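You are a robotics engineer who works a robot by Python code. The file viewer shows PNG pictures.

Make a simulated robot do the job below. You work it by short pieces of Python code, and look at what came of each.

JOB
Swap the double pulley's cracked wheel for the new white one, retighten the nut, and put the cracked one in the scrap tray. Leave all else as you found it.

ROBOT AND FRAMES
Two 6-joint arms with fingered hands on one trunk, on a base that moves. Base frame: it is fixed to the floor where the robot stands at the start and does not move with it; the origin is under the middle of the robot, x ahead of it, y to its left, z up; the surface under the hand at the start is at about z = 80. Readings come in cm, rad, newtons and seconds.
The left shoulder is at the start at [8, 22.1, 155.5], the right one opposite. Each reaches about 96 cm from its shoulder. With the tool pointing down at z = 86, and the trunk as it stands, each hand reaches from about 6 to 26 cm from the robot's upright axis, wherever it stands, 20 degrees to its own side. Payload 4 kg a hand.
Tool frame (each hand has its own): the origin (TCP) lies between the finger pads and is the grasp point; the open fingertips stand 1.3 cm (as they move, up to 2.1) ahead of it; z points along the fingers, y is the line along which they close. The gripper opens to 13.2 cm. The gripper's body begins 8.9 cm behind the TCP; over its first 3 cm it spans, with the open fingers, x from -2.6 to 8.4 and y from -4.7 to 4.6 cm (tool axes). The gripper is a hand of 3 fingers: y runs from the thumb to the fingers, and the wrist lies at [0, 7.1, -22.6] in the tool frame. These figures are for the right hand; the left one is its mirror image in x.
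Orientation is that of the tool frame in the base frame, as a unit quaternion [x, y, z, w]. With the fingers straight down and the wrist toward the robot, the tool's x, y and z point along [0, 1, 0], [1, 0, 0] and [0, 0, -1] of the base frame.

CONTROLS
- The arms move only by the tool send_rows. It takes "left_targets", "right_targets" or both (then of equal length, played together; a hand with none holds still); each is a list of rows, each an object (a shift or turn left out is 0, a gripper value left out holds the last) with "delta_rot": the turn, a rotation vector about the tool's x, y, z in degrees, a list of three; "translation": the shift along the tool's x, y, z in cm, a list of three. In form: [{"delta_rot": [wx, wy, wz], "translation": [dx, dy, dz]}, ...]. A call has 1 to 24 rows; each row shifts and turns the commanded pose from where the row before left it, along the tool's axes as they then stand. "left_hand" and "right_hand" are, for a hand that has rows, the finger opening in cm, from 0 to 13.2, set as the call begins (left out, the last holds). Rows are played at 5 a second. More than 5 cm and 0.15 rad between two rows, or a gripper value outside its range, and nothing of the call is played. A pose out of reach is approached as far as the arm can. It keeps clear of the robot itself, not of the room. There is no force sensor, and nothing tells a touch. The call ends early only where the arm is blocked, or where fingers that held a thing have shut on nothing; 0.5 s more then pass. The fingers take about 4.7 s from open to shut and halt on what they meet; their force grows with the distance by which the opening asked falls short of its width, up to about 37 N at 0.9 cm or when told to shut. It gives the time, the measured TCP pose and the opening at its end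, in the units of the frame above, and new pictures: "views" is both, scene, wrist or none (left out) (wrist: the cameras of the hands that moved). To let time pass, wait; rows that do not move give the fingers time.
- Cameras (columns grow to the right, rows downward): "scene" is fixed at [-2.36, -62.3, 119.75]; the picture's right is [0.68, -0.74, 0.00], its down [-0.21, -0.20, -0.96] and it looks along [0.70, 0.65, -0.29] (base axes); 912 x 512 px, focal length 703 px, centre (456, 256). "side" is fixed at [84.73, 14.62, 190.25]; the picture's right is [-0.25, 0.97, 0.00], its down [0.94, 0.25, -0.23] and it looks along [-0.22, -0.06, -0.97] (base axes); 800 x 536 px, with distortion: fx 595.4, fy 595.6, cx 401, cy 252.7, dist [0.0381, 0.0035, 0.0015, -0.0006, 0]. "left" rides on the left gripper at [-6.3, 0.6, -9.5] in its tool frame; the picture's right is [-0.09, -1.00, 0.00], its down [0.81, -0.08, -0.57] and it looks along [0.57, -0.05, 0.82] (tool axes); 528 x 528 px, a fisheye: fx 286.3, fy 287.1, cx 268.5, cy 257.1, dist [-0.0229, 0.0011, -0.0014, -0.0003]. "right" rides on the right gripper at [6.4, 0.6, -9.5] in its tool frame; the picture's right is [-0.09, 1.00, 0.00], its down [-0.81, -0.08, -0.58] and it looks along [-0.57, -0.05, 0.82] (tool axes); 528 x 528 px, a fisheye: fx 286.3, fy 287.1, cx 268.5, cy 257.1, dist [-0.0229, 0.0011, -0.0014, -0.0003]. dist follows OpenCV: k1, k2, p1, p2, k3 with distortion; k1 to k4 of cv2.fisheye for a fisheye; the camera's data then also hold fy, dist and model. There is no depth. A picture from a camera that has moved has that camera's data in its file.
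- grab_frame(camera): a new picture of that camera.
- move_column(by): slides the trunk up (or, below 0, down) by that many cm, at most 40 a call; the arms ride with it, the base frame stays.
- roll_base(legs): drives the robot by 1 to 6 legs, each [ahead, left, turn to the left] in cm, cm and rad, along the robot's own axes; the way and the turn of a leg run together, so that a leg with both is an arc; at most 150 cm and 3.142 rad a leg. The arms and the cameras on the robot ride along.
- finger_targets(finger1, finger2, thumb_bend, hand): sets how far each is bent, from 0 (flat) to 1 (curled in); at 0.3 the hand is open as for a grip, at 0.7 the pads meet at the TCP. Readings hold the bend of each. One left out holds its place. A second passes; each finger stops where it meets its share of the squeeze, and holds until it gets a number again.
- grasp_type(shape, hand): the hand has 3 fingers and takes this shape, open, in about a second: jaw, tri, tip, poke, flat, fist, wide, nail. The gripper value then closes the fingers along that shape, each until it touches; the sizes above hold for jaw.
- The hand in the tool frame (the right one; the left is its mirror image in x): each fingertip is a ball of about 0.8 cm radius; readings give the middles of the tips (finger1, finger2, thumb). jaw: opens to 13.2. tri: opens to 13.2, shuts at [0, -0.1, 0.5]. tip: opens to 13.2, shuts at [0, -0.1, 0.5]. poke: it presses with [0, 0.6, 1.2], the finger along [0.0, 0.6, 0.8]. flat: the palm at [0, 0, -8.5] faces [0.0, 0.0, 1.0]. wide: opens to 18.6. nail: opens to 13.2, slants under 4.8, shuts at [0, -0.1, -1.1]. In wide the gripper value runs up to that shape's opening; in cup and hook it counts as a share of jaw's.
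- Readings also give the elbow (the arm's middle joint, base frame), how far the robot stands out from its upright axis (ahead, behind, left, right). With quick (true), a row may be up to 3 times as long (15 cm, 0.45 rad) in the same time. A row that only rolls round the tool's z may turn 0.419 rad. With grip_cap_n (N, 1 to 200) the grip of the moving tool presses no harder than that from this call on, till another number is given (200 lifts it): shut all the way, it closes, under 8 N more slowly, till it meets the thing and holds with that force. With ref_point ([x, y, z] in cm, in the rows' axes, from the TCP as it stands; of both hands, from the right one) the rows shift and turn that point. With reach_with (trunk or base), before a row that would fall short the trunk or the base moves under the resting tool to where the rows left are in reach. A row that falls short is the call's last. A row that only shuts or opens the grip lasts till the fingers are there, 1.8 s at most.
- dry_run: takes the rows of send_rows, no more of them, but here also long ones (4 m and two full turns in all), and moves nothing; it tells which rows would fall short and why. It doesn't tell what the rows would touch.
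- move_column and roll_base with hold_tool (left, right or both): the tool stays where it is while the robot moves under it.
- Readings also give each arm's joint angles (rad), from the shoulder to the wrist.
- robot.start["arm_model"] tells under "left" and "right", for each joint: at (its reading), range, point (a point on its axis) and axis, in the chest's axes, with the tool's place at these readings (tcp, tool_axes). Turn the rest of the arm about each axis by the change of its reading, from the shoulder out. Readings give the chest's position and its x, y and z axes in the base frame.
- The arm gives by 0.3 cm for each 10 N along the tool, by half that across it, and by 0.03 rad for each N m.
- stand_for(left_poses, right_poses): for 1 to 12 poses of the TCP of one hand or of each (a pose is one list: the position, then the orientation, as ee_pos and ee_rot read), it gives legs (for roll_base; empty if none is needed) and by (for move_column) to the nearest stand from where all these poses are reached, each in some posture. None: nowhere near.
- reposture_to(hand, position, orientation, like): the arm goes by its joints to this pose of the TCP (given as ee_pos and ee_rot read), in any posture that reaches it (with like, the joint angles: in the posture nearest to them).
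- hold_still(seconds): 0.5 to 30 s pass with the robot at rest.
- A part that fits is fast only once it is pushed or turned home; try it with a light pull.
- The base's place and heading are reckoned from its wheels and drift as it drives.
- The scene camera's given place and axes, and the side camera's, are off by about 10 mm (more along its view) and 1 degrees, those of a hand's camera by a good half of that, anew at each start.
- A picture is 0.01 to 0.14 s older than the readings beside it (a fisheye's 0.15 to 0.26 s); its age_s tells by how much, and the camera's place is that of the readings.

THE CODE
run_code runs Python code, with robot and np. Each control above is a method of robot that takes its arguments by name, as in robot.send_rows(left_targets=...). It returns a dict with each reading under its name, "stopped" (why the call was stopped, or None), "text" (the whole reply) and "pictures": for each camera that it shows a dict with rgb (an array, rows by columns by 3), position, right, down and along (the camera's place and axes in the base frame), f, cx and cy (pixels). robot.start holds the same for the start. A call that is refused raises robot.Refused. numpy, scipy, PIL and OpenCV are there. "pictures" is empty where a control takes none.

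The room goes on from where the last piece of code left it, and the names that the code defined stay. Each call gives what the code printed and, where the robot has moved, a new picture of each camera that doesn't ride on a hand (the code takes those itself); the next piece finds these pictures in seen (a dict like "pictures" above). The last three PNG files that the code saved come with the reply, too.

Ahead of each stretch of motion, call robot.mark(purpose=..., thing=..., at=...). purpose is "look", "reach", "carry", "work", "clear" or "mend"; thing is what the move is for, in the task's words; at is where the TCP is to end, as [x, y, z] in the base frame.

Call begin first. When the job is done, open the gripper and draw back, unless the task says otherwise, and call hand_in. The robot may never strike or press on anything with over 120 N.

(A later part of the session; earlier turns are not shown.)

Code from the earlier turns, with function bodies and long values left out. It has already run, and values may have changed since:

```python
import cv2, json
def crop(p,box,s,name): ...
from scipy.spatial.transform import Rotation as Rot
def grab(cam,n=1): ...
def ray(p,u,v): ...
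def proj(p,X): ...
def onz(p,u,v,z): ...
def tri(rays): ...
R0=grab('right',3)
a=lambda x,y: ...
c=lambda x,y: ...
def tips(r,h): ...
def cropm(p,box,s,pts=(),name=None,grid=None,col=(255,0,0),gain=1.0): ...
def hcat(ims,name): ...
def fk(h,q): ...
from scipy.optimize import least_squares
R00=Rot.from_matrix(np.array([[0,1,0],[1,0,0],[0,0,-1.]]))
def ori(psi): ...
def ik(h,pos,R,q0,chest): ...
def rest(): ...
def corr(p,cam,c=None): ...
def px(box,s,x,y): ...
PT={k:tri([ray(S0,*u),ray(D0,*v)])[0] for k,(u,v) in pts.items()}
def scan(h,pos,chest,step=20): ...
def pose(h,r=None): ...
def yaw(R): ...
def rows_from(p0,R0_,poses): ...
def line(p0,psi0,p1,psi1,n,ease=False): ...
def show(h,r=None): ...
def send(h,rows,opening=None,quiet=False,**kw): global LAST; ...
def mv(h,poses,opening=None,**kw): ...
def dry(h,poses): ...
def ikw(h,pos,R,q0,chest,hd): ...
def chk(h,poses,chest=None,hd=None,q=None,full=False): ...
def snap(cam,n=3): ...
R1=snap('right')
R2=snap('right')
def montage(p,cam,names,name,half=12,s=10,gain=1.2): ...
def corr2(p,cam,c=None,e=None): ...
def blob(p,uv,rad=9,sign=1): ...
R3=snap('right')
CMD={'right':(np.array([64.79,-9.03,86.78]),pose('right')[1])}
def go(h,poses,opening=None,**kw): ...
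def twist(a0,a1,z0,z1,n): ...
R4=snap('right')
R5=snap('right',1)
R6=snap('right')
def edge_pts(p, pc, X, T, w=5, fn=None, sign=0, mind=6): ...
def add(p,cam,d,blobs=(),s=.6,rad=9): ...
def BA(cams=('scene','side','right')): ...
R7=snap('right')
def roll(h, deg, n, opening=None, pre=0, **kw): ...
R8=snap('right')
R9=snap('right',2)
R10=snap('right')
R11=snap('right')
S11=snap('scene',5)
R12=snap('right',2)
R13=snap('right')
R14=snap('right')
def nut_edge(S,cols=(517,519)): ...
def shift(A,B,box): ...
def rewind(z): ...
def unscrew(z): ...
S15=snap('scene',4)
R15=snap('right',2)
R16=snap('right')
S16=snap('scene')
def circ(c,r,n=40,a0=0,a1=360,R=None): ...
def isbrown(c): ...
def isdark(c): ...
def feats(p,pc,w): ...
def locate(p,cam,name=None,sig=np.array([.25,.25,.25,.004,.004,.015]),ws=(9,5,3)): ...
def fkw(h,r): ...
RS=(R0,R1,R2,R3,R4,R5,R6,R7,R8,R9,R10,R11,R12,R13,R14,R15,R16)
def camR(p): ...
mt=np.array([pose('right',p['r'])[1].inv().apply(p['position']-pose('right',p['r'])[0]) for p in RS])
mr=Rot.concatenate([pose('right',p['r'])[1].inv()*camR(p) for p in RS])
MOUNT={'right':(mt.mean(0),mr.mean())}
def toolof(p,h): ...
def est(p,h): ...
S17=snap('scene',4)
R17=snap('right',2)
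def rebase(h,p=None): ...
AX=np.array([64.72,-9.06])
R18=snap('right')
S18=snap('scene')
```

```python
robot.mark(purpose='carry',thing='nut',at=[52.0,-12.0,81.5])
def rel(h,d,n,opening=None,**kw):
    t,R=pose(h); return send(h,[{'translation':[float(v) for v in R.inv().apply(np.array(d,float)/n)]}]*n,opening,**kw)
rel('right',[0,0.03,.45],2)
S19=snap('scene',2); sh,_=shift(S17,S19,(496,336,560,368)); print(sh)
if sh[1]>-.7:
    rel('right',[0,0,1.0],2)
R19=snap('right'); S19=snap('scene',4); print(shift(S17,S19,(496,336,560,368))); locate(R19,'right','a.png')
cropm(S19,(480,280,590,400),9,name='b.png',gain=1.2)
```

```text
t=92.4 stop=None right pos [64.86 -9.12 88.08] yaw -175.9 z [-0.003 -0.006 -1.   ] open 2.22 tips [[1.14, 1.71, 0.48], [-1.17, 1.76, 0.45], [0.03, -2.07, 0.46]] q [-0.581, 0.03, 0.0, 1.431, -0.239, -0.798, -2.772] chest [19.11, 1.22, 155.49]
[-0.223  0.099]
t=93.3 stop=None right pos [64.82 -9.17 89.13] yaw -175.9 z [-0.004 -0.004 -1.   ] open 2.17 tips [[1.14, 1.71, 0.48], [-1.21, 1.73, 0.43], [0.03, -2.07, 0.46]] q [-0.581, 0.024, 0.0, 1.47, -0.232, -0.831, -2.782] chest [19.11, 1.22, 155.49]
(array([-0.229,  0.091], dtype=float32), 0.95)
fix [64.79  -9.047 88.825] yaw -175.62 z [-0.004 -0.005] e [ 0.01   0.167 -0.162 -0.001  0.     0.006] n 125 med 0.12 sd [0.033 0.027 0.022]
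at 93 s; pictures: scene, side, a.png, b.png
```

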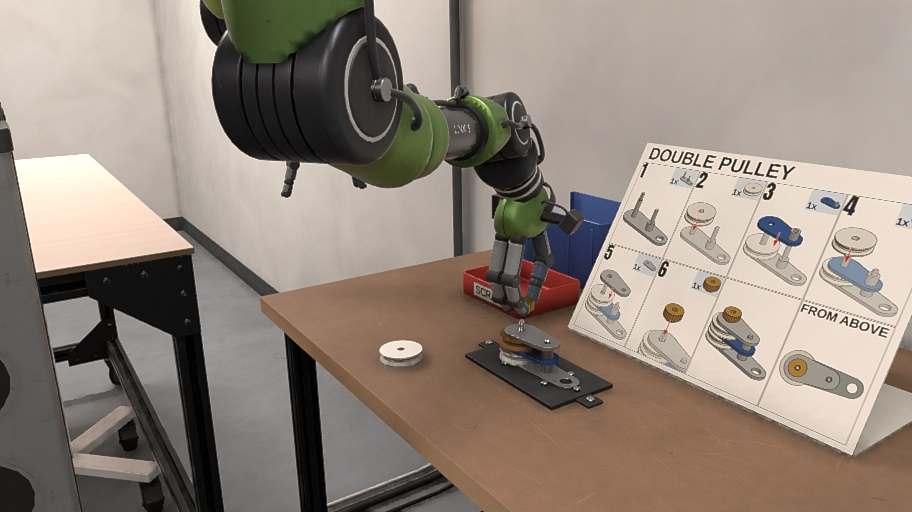

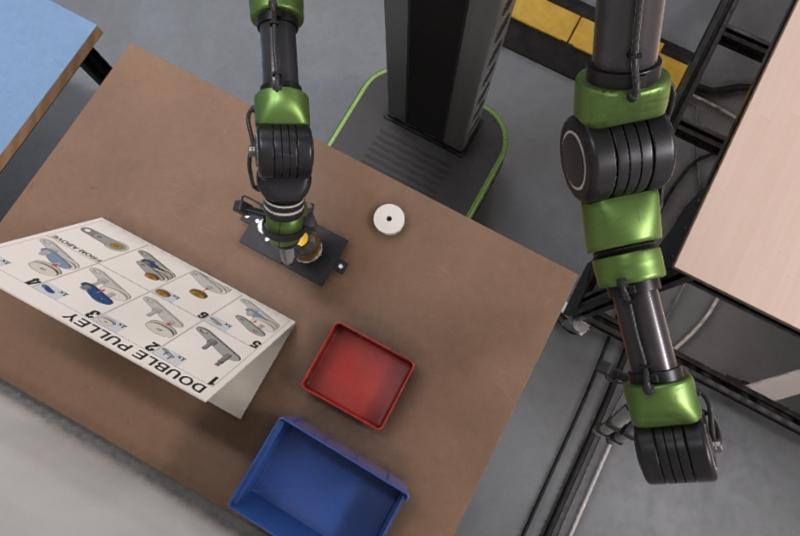

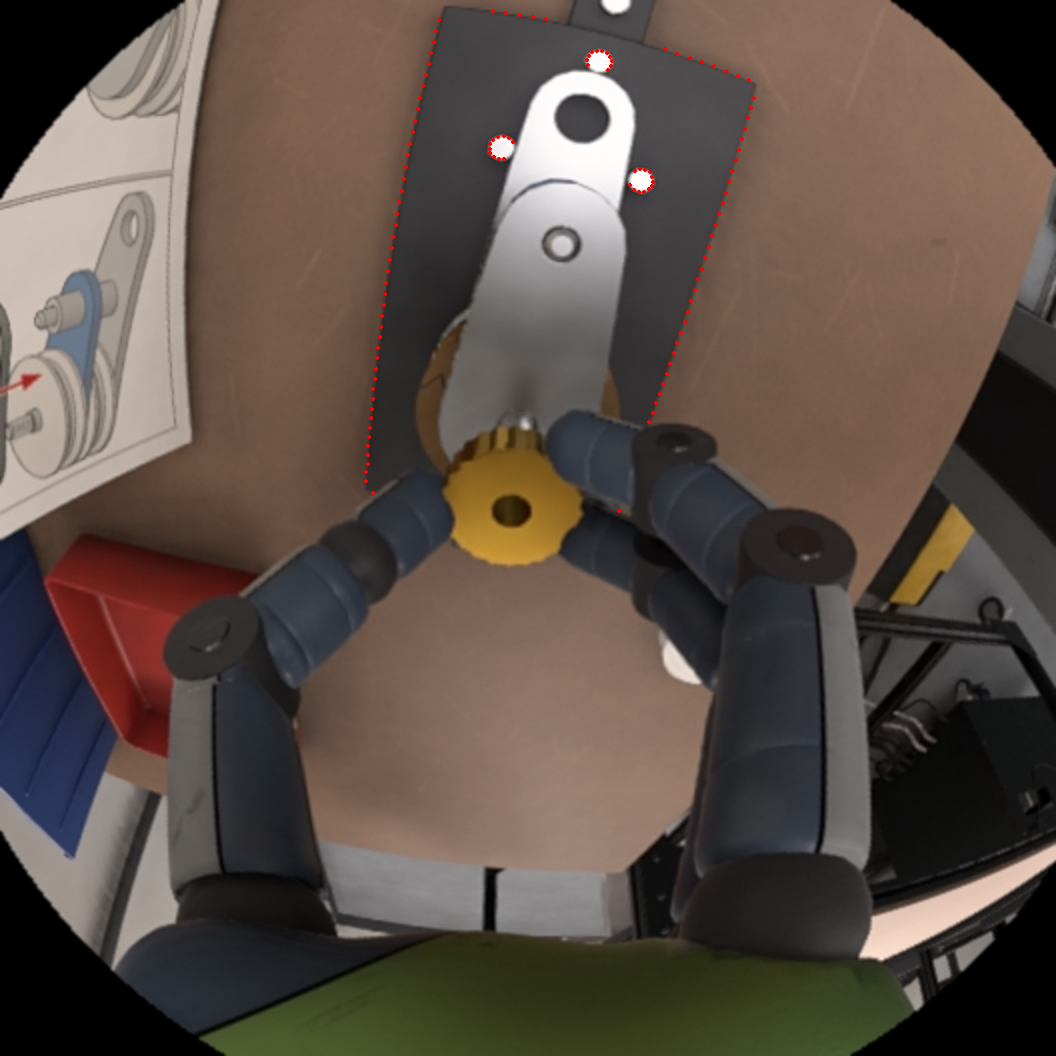

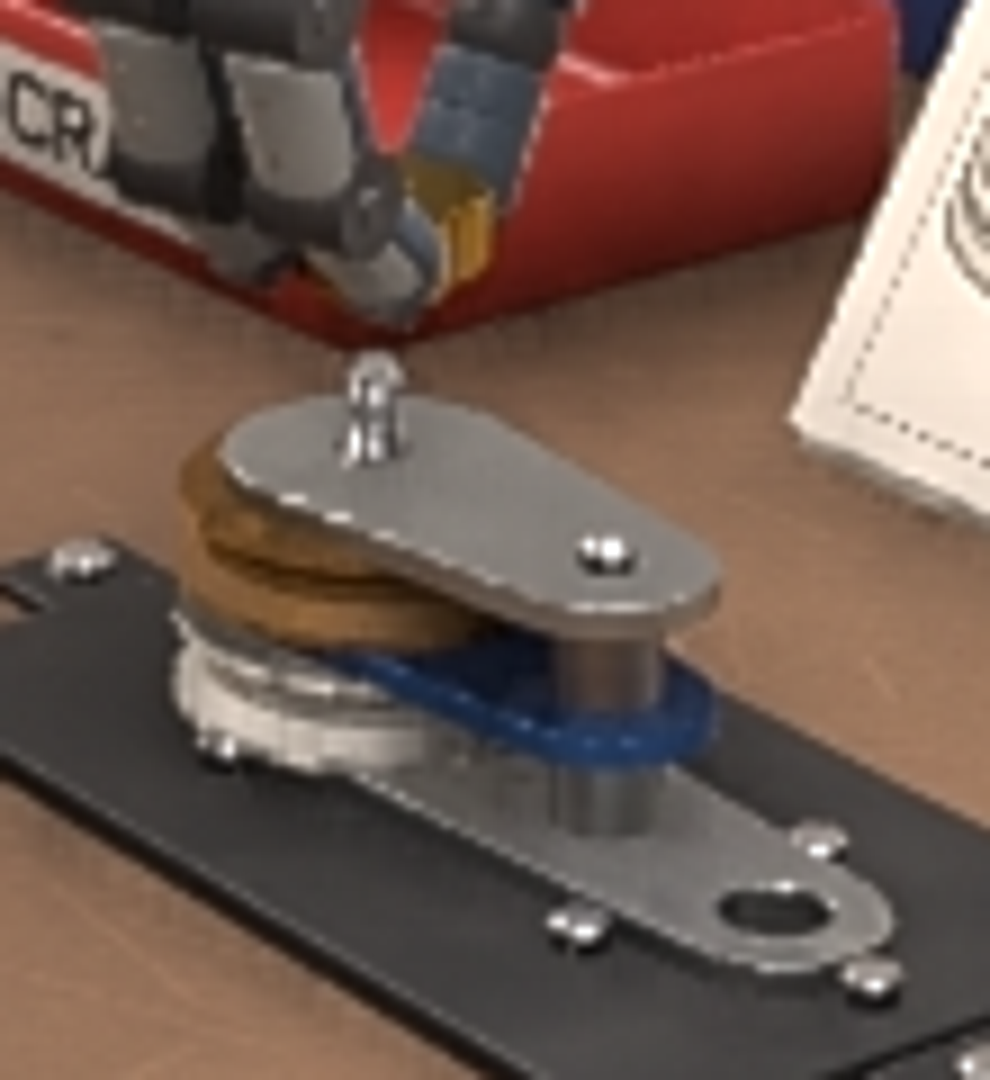

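```python
rays=[]
for p,uv in ((R19,(938,242)),(R16,(963,250)),(R3,(945,441)),(R1,(621,577)),(R4,(565,713)),(R5,(86,212))):
    g=cv2.GaussianBlur(p['rgb'].mean(2).astype(np.float32),(0,0),1.5); u,v=uv[0]//2,uv[1]//2; w=g[v-5:v+6,u-5:u+6]; w=np.clip(w.min()+.4*(np.median(w)-w.min())-w,0,None)
    yy,xx=np.mgrid[-5:6,-5:6]; rays.append(ray(corr2(p,'right'),u+(w*xx).sum()/w.sum(),v+(w*yy).sum()/w.sum()))
print('table mark',tri(rays))
def fitcirc(p,pc,c,r,free=(0,1,'r'),w=4,arcs=((0,360),),fn=None,sign=0,n=60,it=3,mind=6):
    c=np.array(c,float)
    def mk(c,r):
        L=[circ(c,r,max(4,int(n*(b-a)/360)),a,b) for a,b in arcs]; return np.vstack([l[0] for l in L]),np.vstack([l[1] for l in L])
    def up(x):
        c2=c.copy();r2=r
        for k,v in zip(free,x):
            if k=='r': r2=r+v
            else: c2[k]+=v
        return c2,r2
    for i in range(it):
        f,nr,ok,_,_=edge_pts(p,pc,*mk(c,r),w if i<it-1 else min(w,2.5),fn,sign,mind)
        so=least_squares(lambda x:((proj(pc,mk(*up(x))[0])-f)*nr).sum(1)[ok],np.zeros(len(free)),loss='cauchy',f_scale=1. if i==0 else .4)
        c,r=up(so.x)
    return c,r,float(np.median(np.abs(so.fun))),f[ok],proj(pc,mk(c,r)[0])
def toolcam(p,h):
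    q=dict(p); M=MOUNT[h][1].as_matrix(); F=R00.as_matrix()
    q['position']=F@MOUNT[h][0]; q['right'],q['down'],q['along']=(F@M).T
    return corr(q,h)   # frame: X = tool y, Y = tool x, Z = -tool z
yel=lambda i:i[...,0]-i[...,2]
for k,p in (('R8',R8),('R11',R11),('R15',R15),('R17',R17)):
    c,r,m,f,_=fitcirc(p,corr2(p,'right'),[64.7,-9.05,{'R8':87.0,'R11':87.115,'R15':87.23,'R17':87.35}[k]],.42); print(k,c,r,m)
c,r,m,f,_=fitcirc(R19,toolcam(R19,'right'),[0.05,0,.33],.42); print('in hand',c,r,m)
pc=corr2(R19,'right')
c,r,m,f,_=fitcirc(R19,pc,[63.45,-14.05,85.3],.45,w=3); print('pin hole',c,r,m)
c,r,m,f,_=fitcirc(R19,pc,[63.45,-14.05,85.3],1.55,arcs=((175,335),)); print('small end',c,r,m)
c,r,m,f,_=fitcirc(R1,corr2(R1,'right'),[64.68,-9.01,85.3],2.05,arcs=((40,110),)); print('big end',c,r,m)
for p in (R2,R3,R17):
    c,r,m,f,_=fitcirc(p,corr2(p,'right'),PT['new'],2.8,free=(0,1,'r')); print('new wheel',c,r,m)
    c,r,m,f,_=fitcirc(p,corr2(p,'right'),PT['new'],.5,w=2); print('   hole',c,r,m)
Sc=corr(S19,'scene'); ov=[]
for z,r,cc in ((85.3,1.55,(63.45,-14.05)),(84.8,1.55,(63.45,-14.05)),(83.3,1.5,(63.45,-14.05)),(85.3,2.05,(64.7,-9.05)),(83.3,2.8,(64.7,-9.05)),(81.3,2.8,(64.7,-9.05)),(86.6,.3,(64.7,-9.05))): ov+=list(proj(Sc,circ(np.r_[cc,z],r,14,130,310)[0]))
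cropm(S19,(480,300,590,400),11,ov,name='b.png',gain=1.2)
```

```text
table mark (array([ 48.568, -15.189,  80.167]), [0.029, 0.05, 0.022, 0.049, 0.062, 0.045])
R8 [64.675 -9.115 87.   ] 0.4138680697960824 0.06671933939602281
R11 [64.699 -9.063 87.115] 0.4090089258918445 0.0872457399828471
R15 [64.726 -9.063 87.23 ] 0.4096683307362355 0.07253486745000995
R17 [64.692 -9.176 87.35 ] 0.41300481778257053 0.061775053948748146
in hand [0.131 0.102 0.33 ] 0.42002580653913 0.06450976906436515
pin hole [ 63.454 -14.137  85.3  ] 0.4640354162300117 0.09580355851011363
small end [ 63.411 -14.236  85.3  ] 1.4760791576603112 0.2962978559369569
big end [64.721 -9.024 85.3  ] 2.155084742742475 0.12869537420297084
new wheel [55.383  4.18  81.692] 2.8985763860504905 0.09510657404251269
   hole [55.385  4.194 81.692] 0.47061156433194296 0.0851036949021346
new wheel [55.367  4.169 81.692] 2.899352173124379 0.09284230166741804
   hole [55.378  4.18  81.692] 0.4694900856535885 0.05753532581363563
new wheel [55.345  4.189 81.692] 2.9058963177084136 0.0992816685031499
   hole [55.344  4.2   81.692] 0.4810382383655536 0.054293480375328156
at 93 s; pictures: b.png
```

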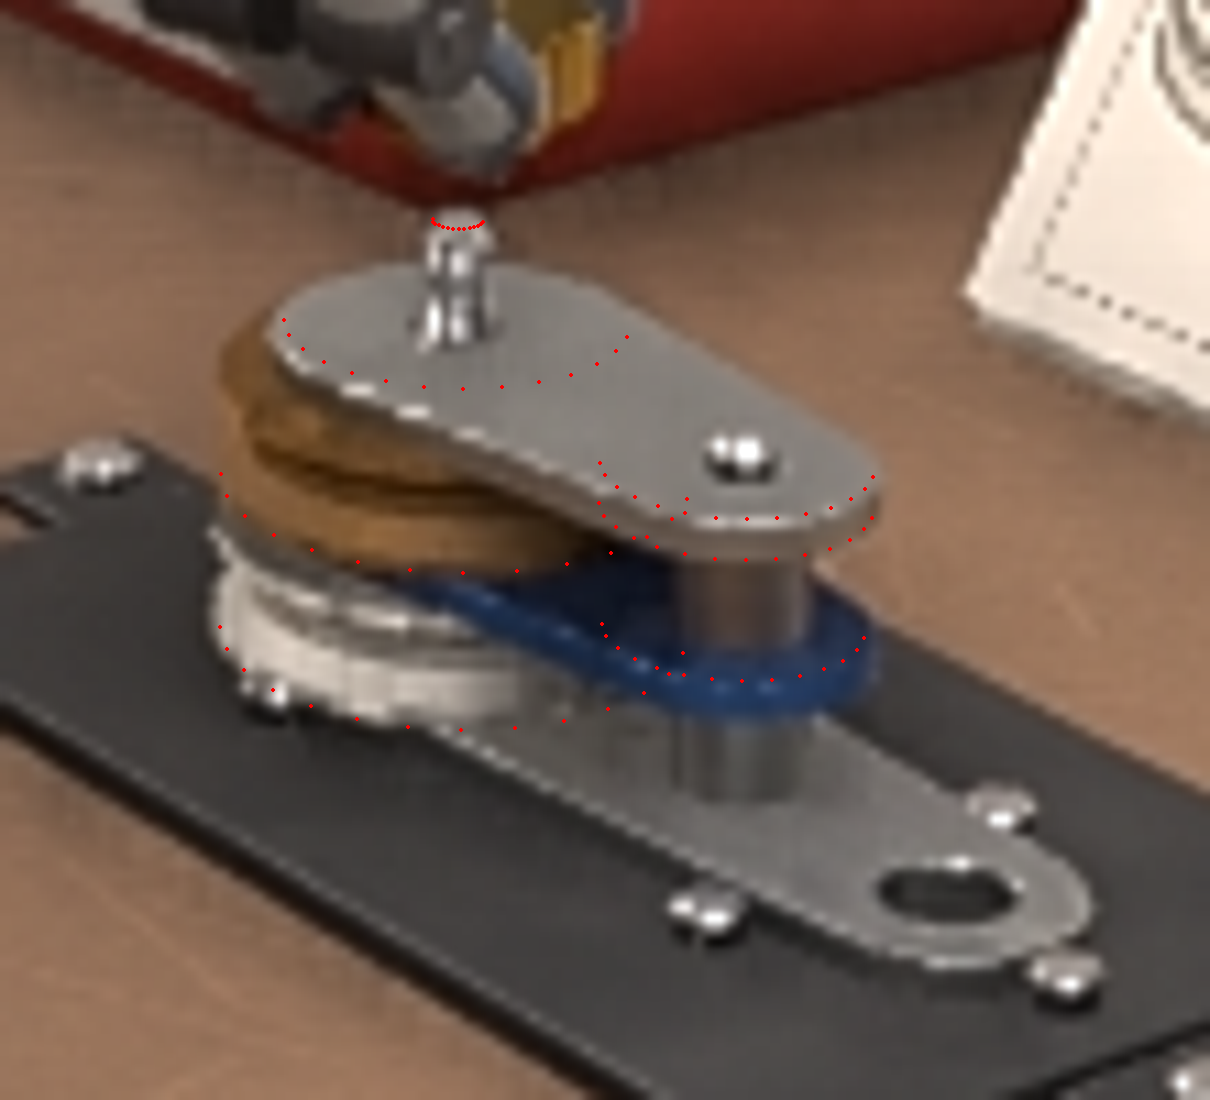

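```python
from scipy.interpolate import CubicSpline, PchipInterpolator
def spline(P,psis,n,ts=None):
    P=np.array(P,float); d=np.linalg.norm(np.diff(P,axis=0),axis=1)**.6; s=np.r_[0,np.cumsum(d)]/d.sum() if ts is None else np.array(ts)
    f=PchipInterpolator(s,np.c_[P,psis]); o=f(np.arange(1,n+1)/n); return [(x[:3],ori(x[3])) for x in o]
def gofix(h,p,poses,opening=None,**kw):
    t,R=est(p,h) if isinstance(p,dict) else p
    return send(h,rows_from(t,R,poses),opening,**kw)
t,R=est(R19,'right')
gofix('right',R19,spline([t,[62.5,-9.6,89.6],[55,-11.6,87.5],[53.3,-12,83],[53.3,-12,81.8],[53.3,-12,81.4]],[184,184,182,180,180,180],12))
R20=snap('right'); S20=snap('scene',3); locate(R20,'right','a.png')
u,v=proj(Sc,[53.3,-12,81])[0].astype(int); cropm(S20,(u-50,v-60,u+50,v+30),10,name='b.png',gain=1.2)
```

```text
t=96.1 stop=None right pos [ 53.28 -12.03  81.66] yaw 179.8 z [-0.003 -0.003 -1.   ] open 2.12 tips [[1.14, 1.71, 0.48], [-1.21, 1.73, 0.43], [-0.01, -1.97, 0.37]] q [-0.637, -0.223, 0.0, 1.491, -0.422, -0.651, -2.491] chest [19.06, 1.21, 155.5]
fix [ 53.347 -11.944  81.847] yaw -179.94 z [-0.003 -0.002] e [ 0.008 -0.071  0.191 -0.001  0.003  0.004] n 89 med 0.24 sd [0.02  0.03  0.049]
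at 96 s; pictures: scene, side, a.png, b.png
```

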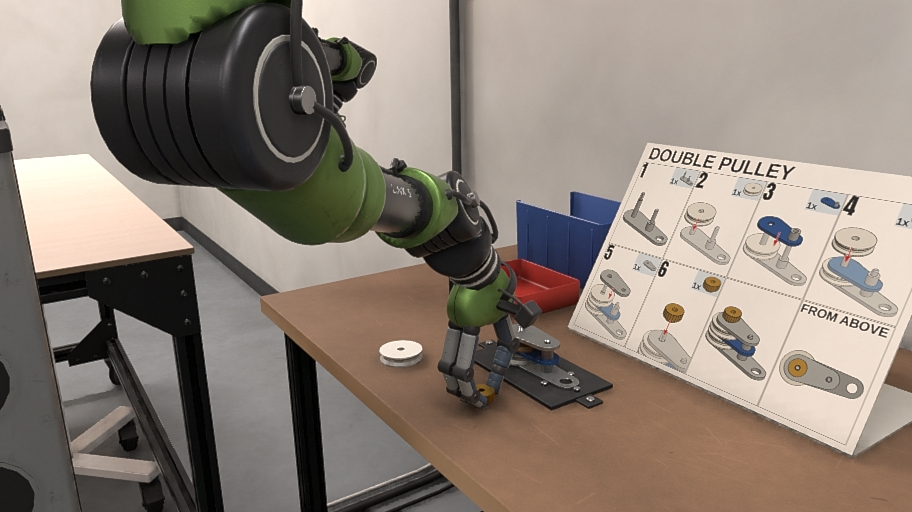

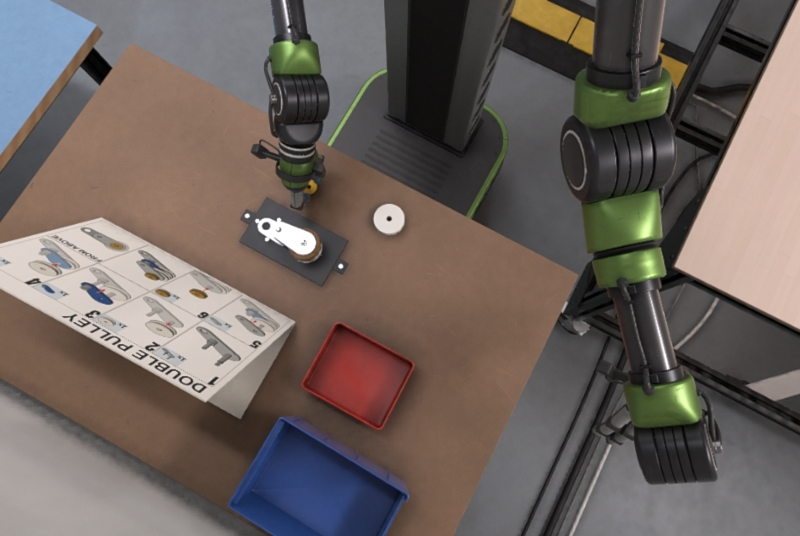

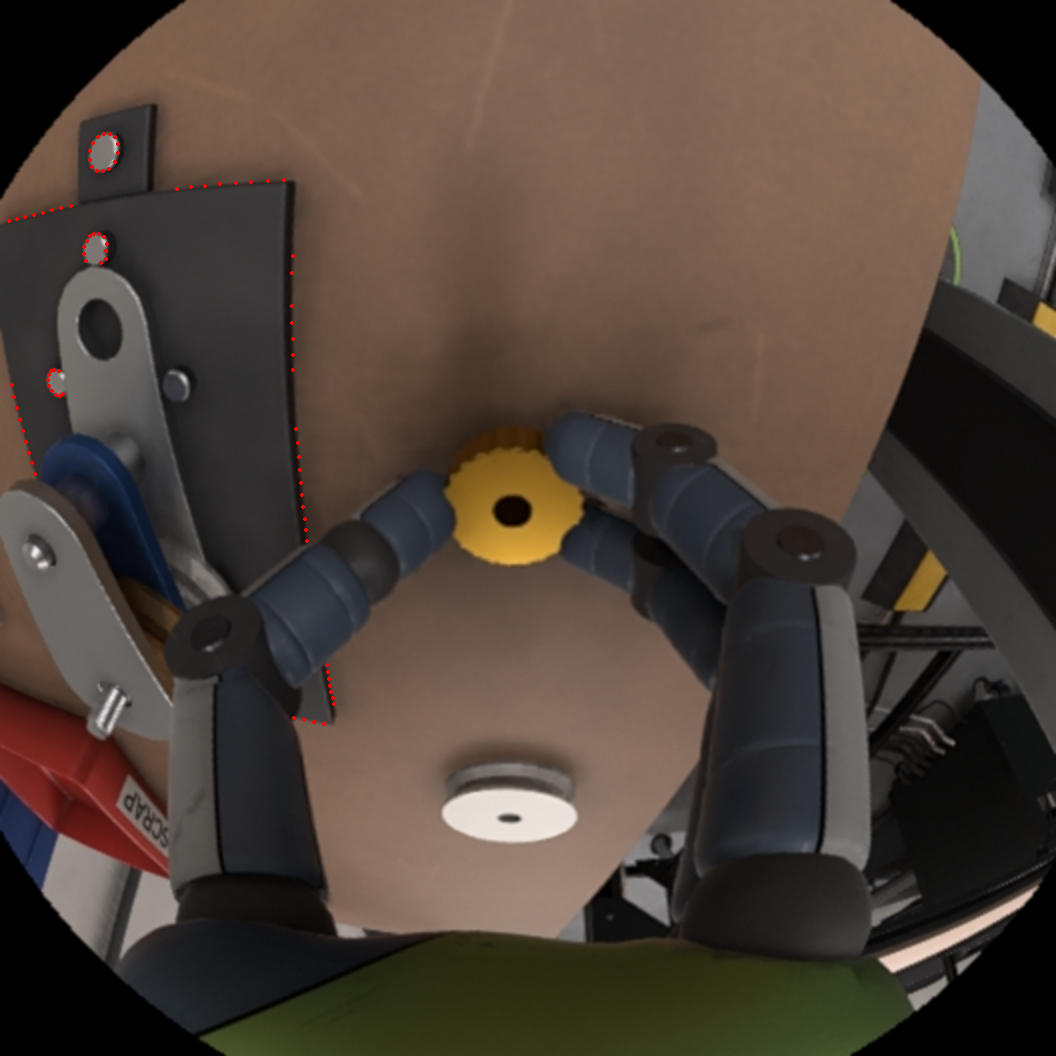

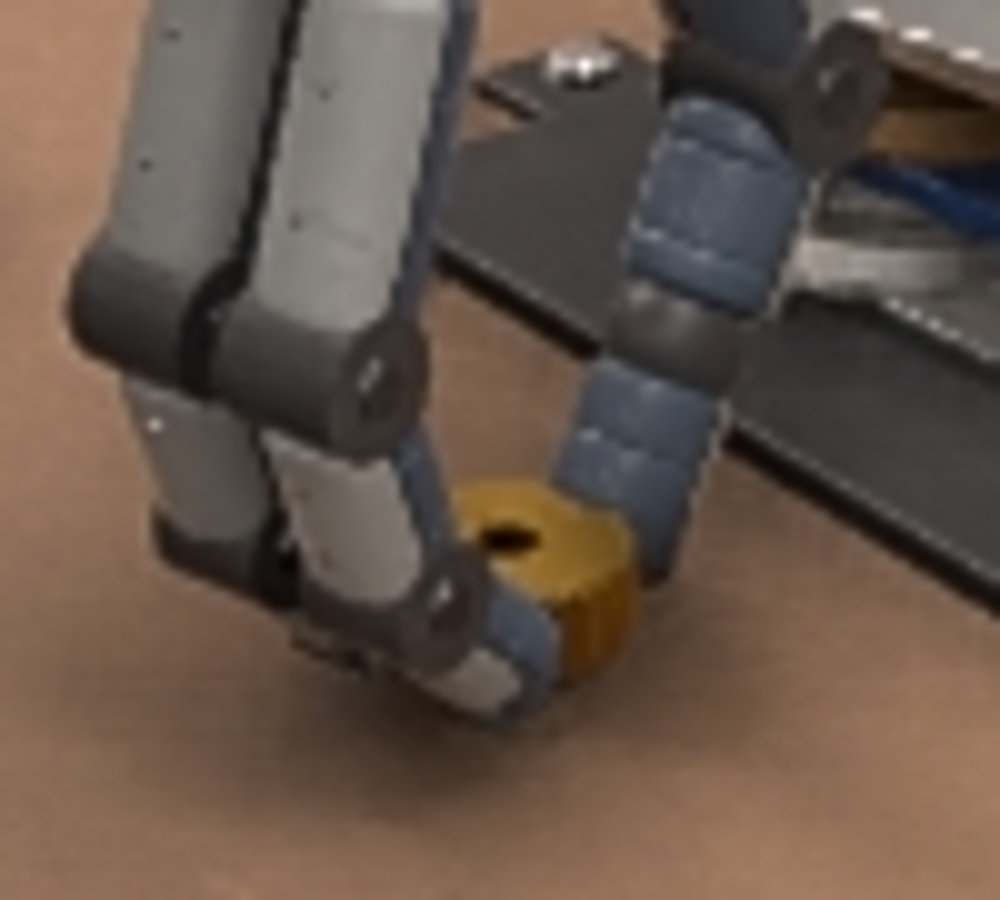

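```python
def onaxis(pc,uv,xy):
    return tri([ray(pc,*uv),(np.r_[xy,0.],np.array([0,0,1.]))])
X,_=onaxis(Sc,px((u-50,v-60),10,511,540),[53.2,-12.07]); print(X,_)
print('mark',onz(corr2(R20,'right'),355.5,162.5,80.167))
rel('right',[0,0,-.35],1)
S21=snap('scene',2)
robot.mark(purpose='clear',thing='nut',at=[53.3,-12,84])
send('right',[{}],opening=3.4)
R22=snap('right'); S22=snap('scene',3); locate(R22,'right')
hcat([cropm(p,(u-30,v-40,u+30,v+30),8,gain=1.2) for p in (S20,S21,S22)],'b.png')
hcat([cropm(p,(195,190,325,300),5,gain=1.4) for p in (R20,R22)],'c.png')
```

```text
[ 53.226 -12.1    81.976] [0.04, 0.04]
mark [ 48.493 -15.218  80.167]
t=96.6 stop=None right pos [ 53.35 -12.05  81.54] yaw 179.8 z [-0.001 -0.001 -1.   ] open 2.1 tips [[1.22, 1.6, 0.49], [-1.21, 1.73, 0.43], [-0.01, -1.97, 0.37]] q [-0.639, -0.222, 0.0, 1.485, -0.426, -0.648, -2.485] chest [19.17, 1.39, 155.58]
t=98.2 stop=None right pos [ 53.41 -12.02  81.22] yaw 179.8 z [-0.    -0.003 -1.   ] open 3.12 tips [[1.2, 1.85, 0.27], [-1.2, 1.97, 0.4], [0.04, -2.0, 0.18]] q [-0.637, -0.22, 0.0, 1.475, -0.429, -0.641, -2.48] chest [19.2, 1.39, 155.55]
fix [ 53.458 -12.043  80.408] yaw -179.88 z [0.088 0.   ] e [ 0.063 -0.069 -0.971  0.003 -0.088  0.007] n 88 med 0.52 sd [0.03  0.032 0.061]
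at 98 s; pictures: scene, side, b.png, c.png
```

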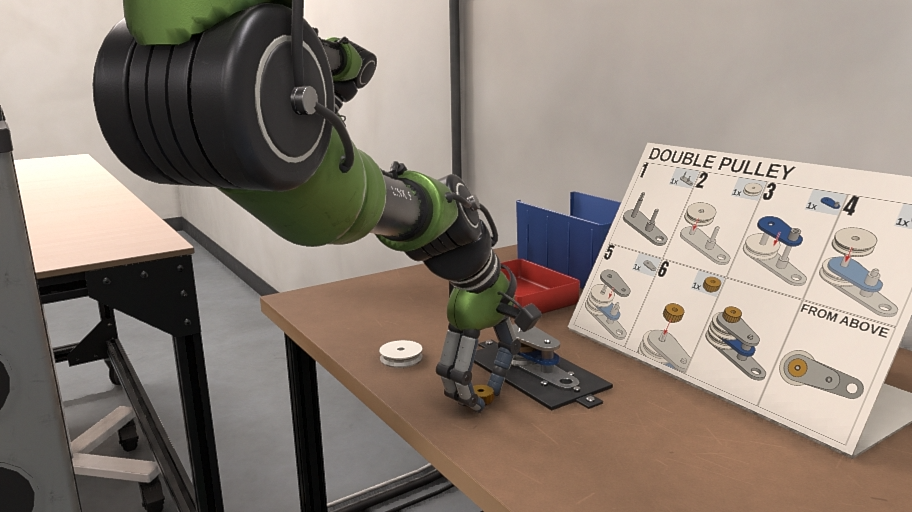

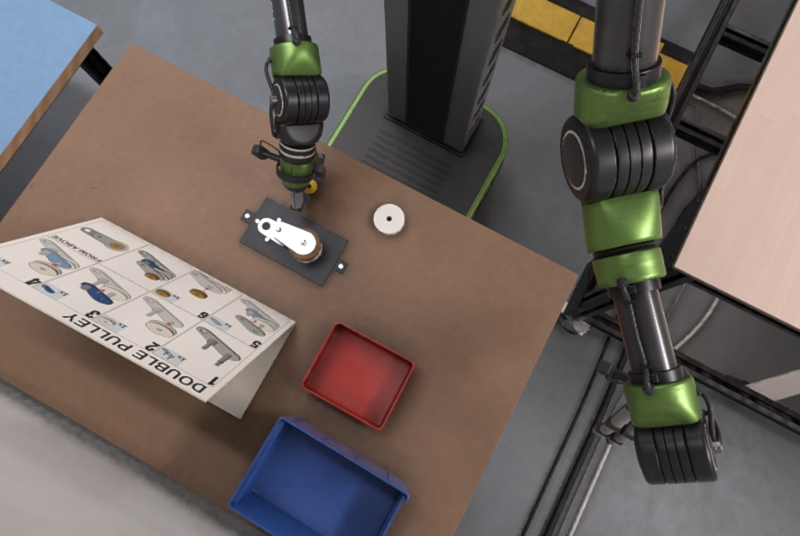

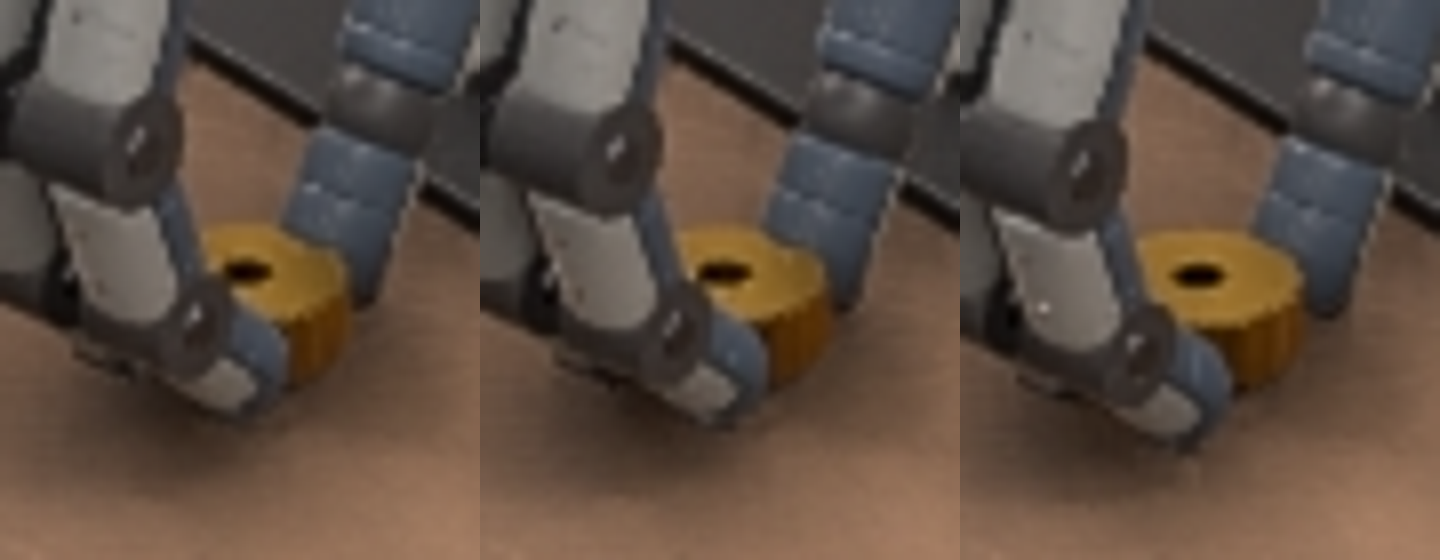

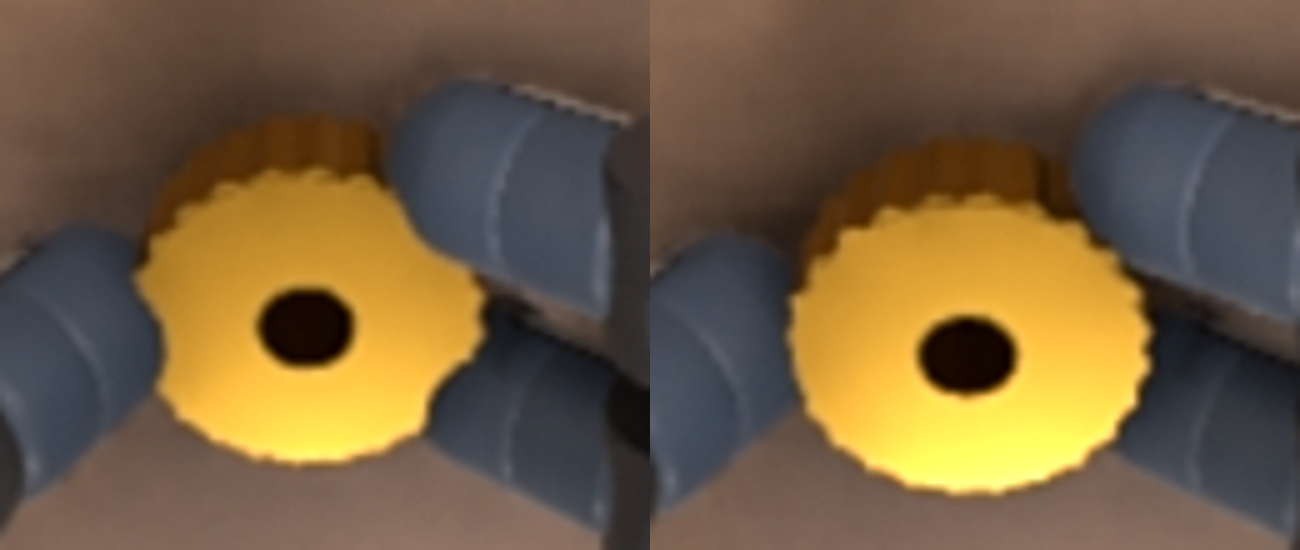

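```python
def rob(r,k=1.5): return np.sign(r)*k*np.sqrt(np.log1p((r/k)**2))
def locate(p,cam,name=None,sig=np.array([.2,.2,.2,.004,.004,.015]),ws=(9,5,3),e0=None):
    e=np.zeros(6) if e0 is None else e0
    for w in ws:
        X,f,nr,s=feats(p,corr2(p,cam,None,e),w)
        fun=lambda e:np.r_[rob(((proj(corr2(p,cam,None,e),X)-f)*nr).sum(1)/s/(2 if w>6 else 1)),e/sig]
        so=least_squares(fun,e,x_scale=sig); e=so.x
    p['e']=e; t,R=est(p,cam); sd=np.sqrt(np.diag(np.linalg.inv(so.jac.T@so.jac)))
    print('fix',t,'yaw %.2f'%yaw(R),'z',R.apply([0,0,1])[:2],'e',e,'n',len(X),'med %.2f'%np.median(np.abs(so.fun[:-6]*s)),'sd',sd[:3])
    if name: cropm(p,(0,0,528,528),2,f,name)
    return t,R
AXLE=np.array([64.69,-9.15]); U=np.array([-.241,-.9705]); GP=AXLE+3.88*U
robot.mark(purpose='reach',thing='top plate',at=[float(GP[0]),float(GP[1]),85.5])
t=np.array([53.38,-12.0,81.25]); R=pose('right')[1]
path=[(t+[0,0,dz],ori(180)) for dz in (.4,1.1,2.4)]+spline([t+[0,0,2.4],[54.6,-12.1,87.3],[58,-12.5,88.6],[62.5,-12.9,88.3],np.r_[GP,87.2]],[180,178,175,172.5,172],8)
send('right',rows_from(t,R,path),5.0)
R23=snap('right'); S23=snap('scene',4); locate(R23,'right','a.png')
pc=corr2(R23,'right')
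c1,r,m,f1,_=fitcirc(R23,pc,[63.45,-14.14,85.3],.46,w=3); print('pin hole',c1,r,m)
c2,r,m,f2,_=fitcirc(R23,pc,np.r_[AXLE,86.6],.3,w=3); print('stud',c2,r,m)
cropm(R23,(180,170,340,340),6,np.vstack([f1,f2])[::3],'b.png',gain=1.2)
cropm(S23,(450,290,590,420),8,name='c.png',gain=1.2)
```

```text
t=101.2 stop=None right pos [ 63.56 -12.97  87.17] yaw 172.0 z [-0.004  0.002 -1.   ] open 4.94 tips [[1.18, 3.43, 0.66], [-1.19, 3.4, 0.58], [-0.06, -3.42, 0.52]] q [-0.525, -0.014, 0.0, 1.456, -0.358, -0.822, -2.564] chest [19.12, 1.31, 155.66]
fix [ 63.639 -12.88   86.996] yaw 172.36 z [-0.006  0.004] e [ 0.079  0.016 -0.052  0.001  0.001  0.004] n 137 med 0.22 sd [0.023 0.015 0.014]
pin hole [ 63.453 -14.043  85.3  ] 0.4099283225008789 0.23724416649274663
stud [64.606 -9.201 86.6  ] 0.3082222790080217 0.08372098373603093
at 101 s; pictures: scene, side, a.png, b.png, c.png
```

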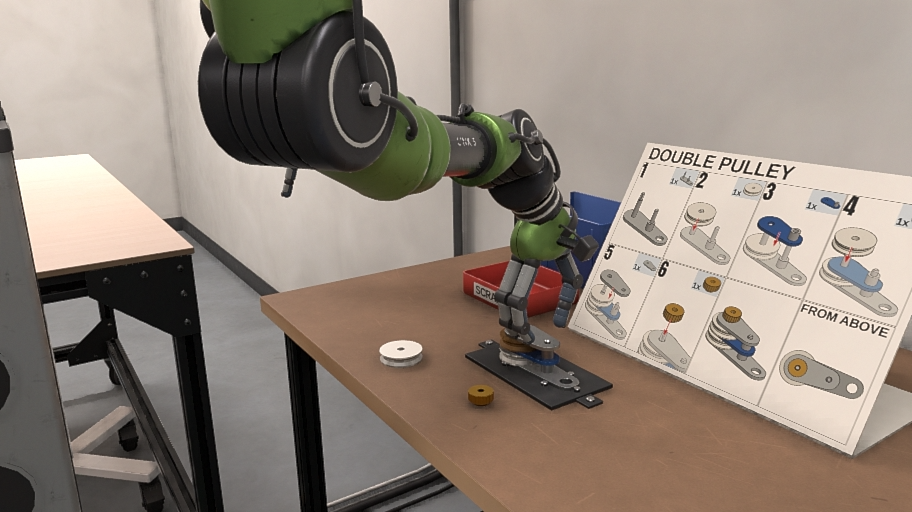

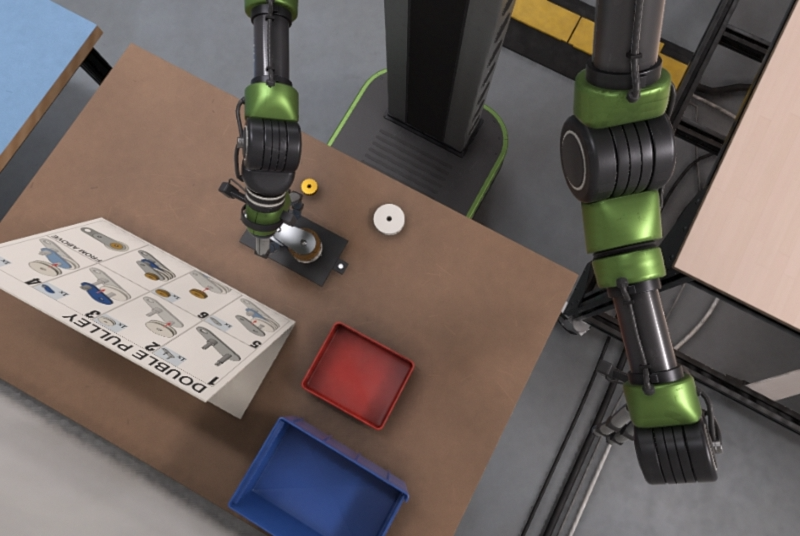

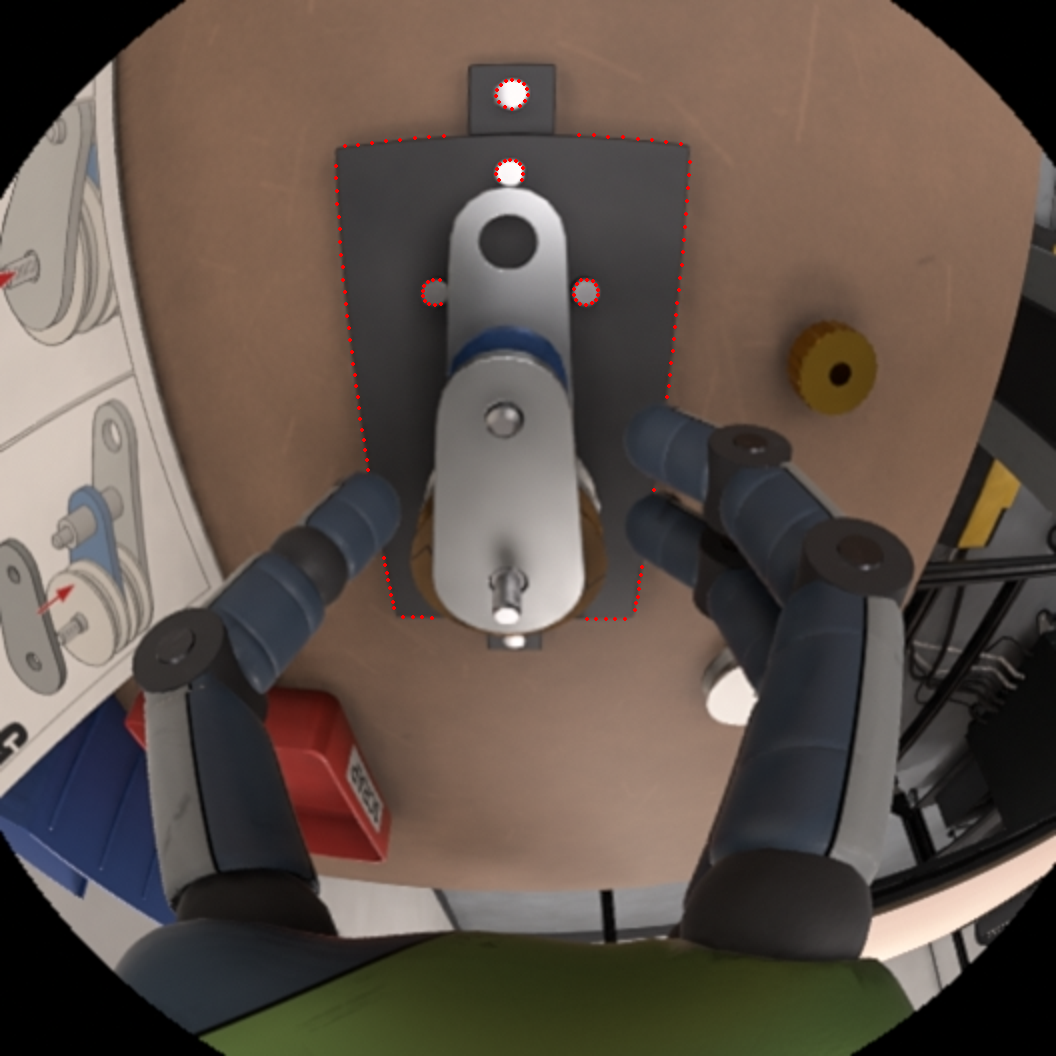

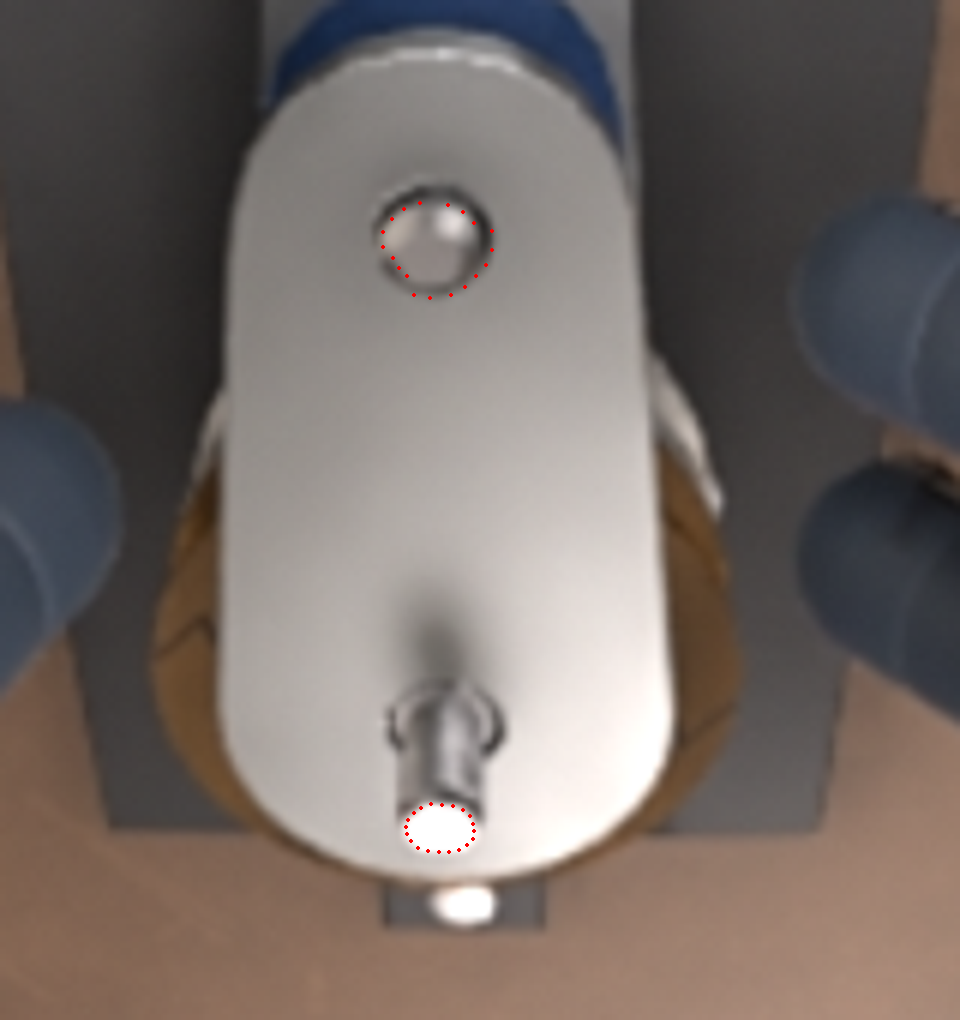

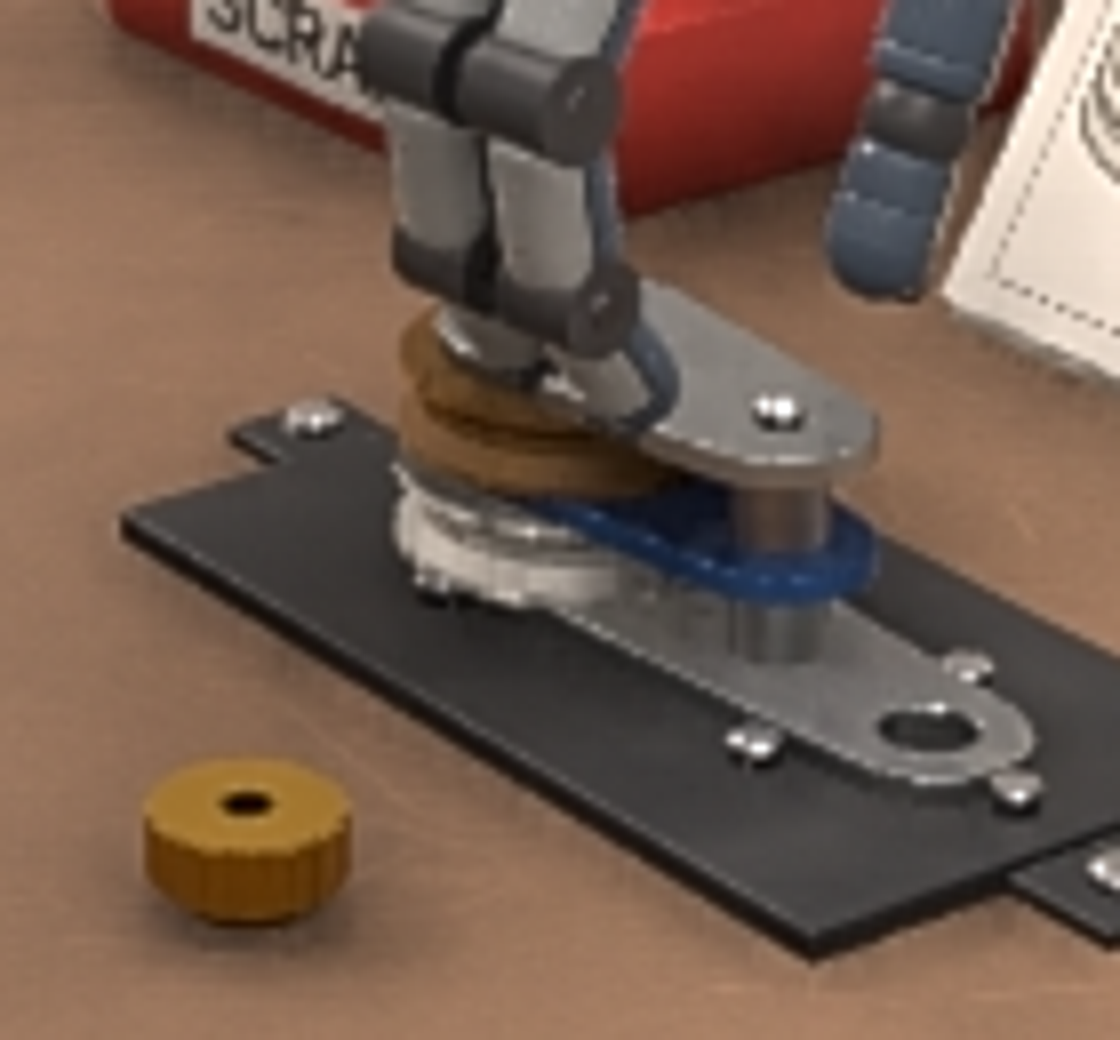

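```python
t,R=est(R23,'right')
gofix('right',R23,line(t,172.3,[63.73,-12.96,85.42],172.3,3))
R24=snap('right'); t,R=locate(R24,'right')
if abs(t[2]-85.45)<.13 and np.linalg.norm(t[:2]-[63.73,-12.96])<.2:
    send('right',[{}],opening=0,grip_cap_n=10)
R25=snap('right'); S25=snap('scene',4); locate(R25,'right')
hcat([cropm(p,(180,170,340,350),4.5,gain=1.2) for p in (R24,R25)],'b.png')
cropm(S25,(480,290,590,400),9,name='c.png',gain=1.2)
```

```text
t=102.3 stop=None right pos [ 63.72 -12.98  85.6 ] yaw 171.6 z [ 0.006  0.002 -1.   ] open 4.94 tips [[1.18, 3.43, 0.66], [-1.19, 3.4, 0.58], [-0.06, -3.42, 0.52]] q [-0.529, -0.003, 0.0, 1.396, -0.393, -0.771, -2.517] chest [19.12, 1.32, 155.65]
fix [ 63.848 -12.89   85.592] yaw 171.86 z [0.006 0.001] e [ 0.014 -0.112 -0.111  0.     0.001  0.004] n 126 med 0.23 sd [0.019 0.012 0.013]
fix [ 63.848 -12.89   85.593] yaw 171.86 z [0.006 0.001] e [ 0.014 -0.113 -0.11   0.     0.001  0.004] n 126 med 0.23 sd [0.019 0.012 0.013]
at 102 s; pictures: scene, side, b.png, c.png
```

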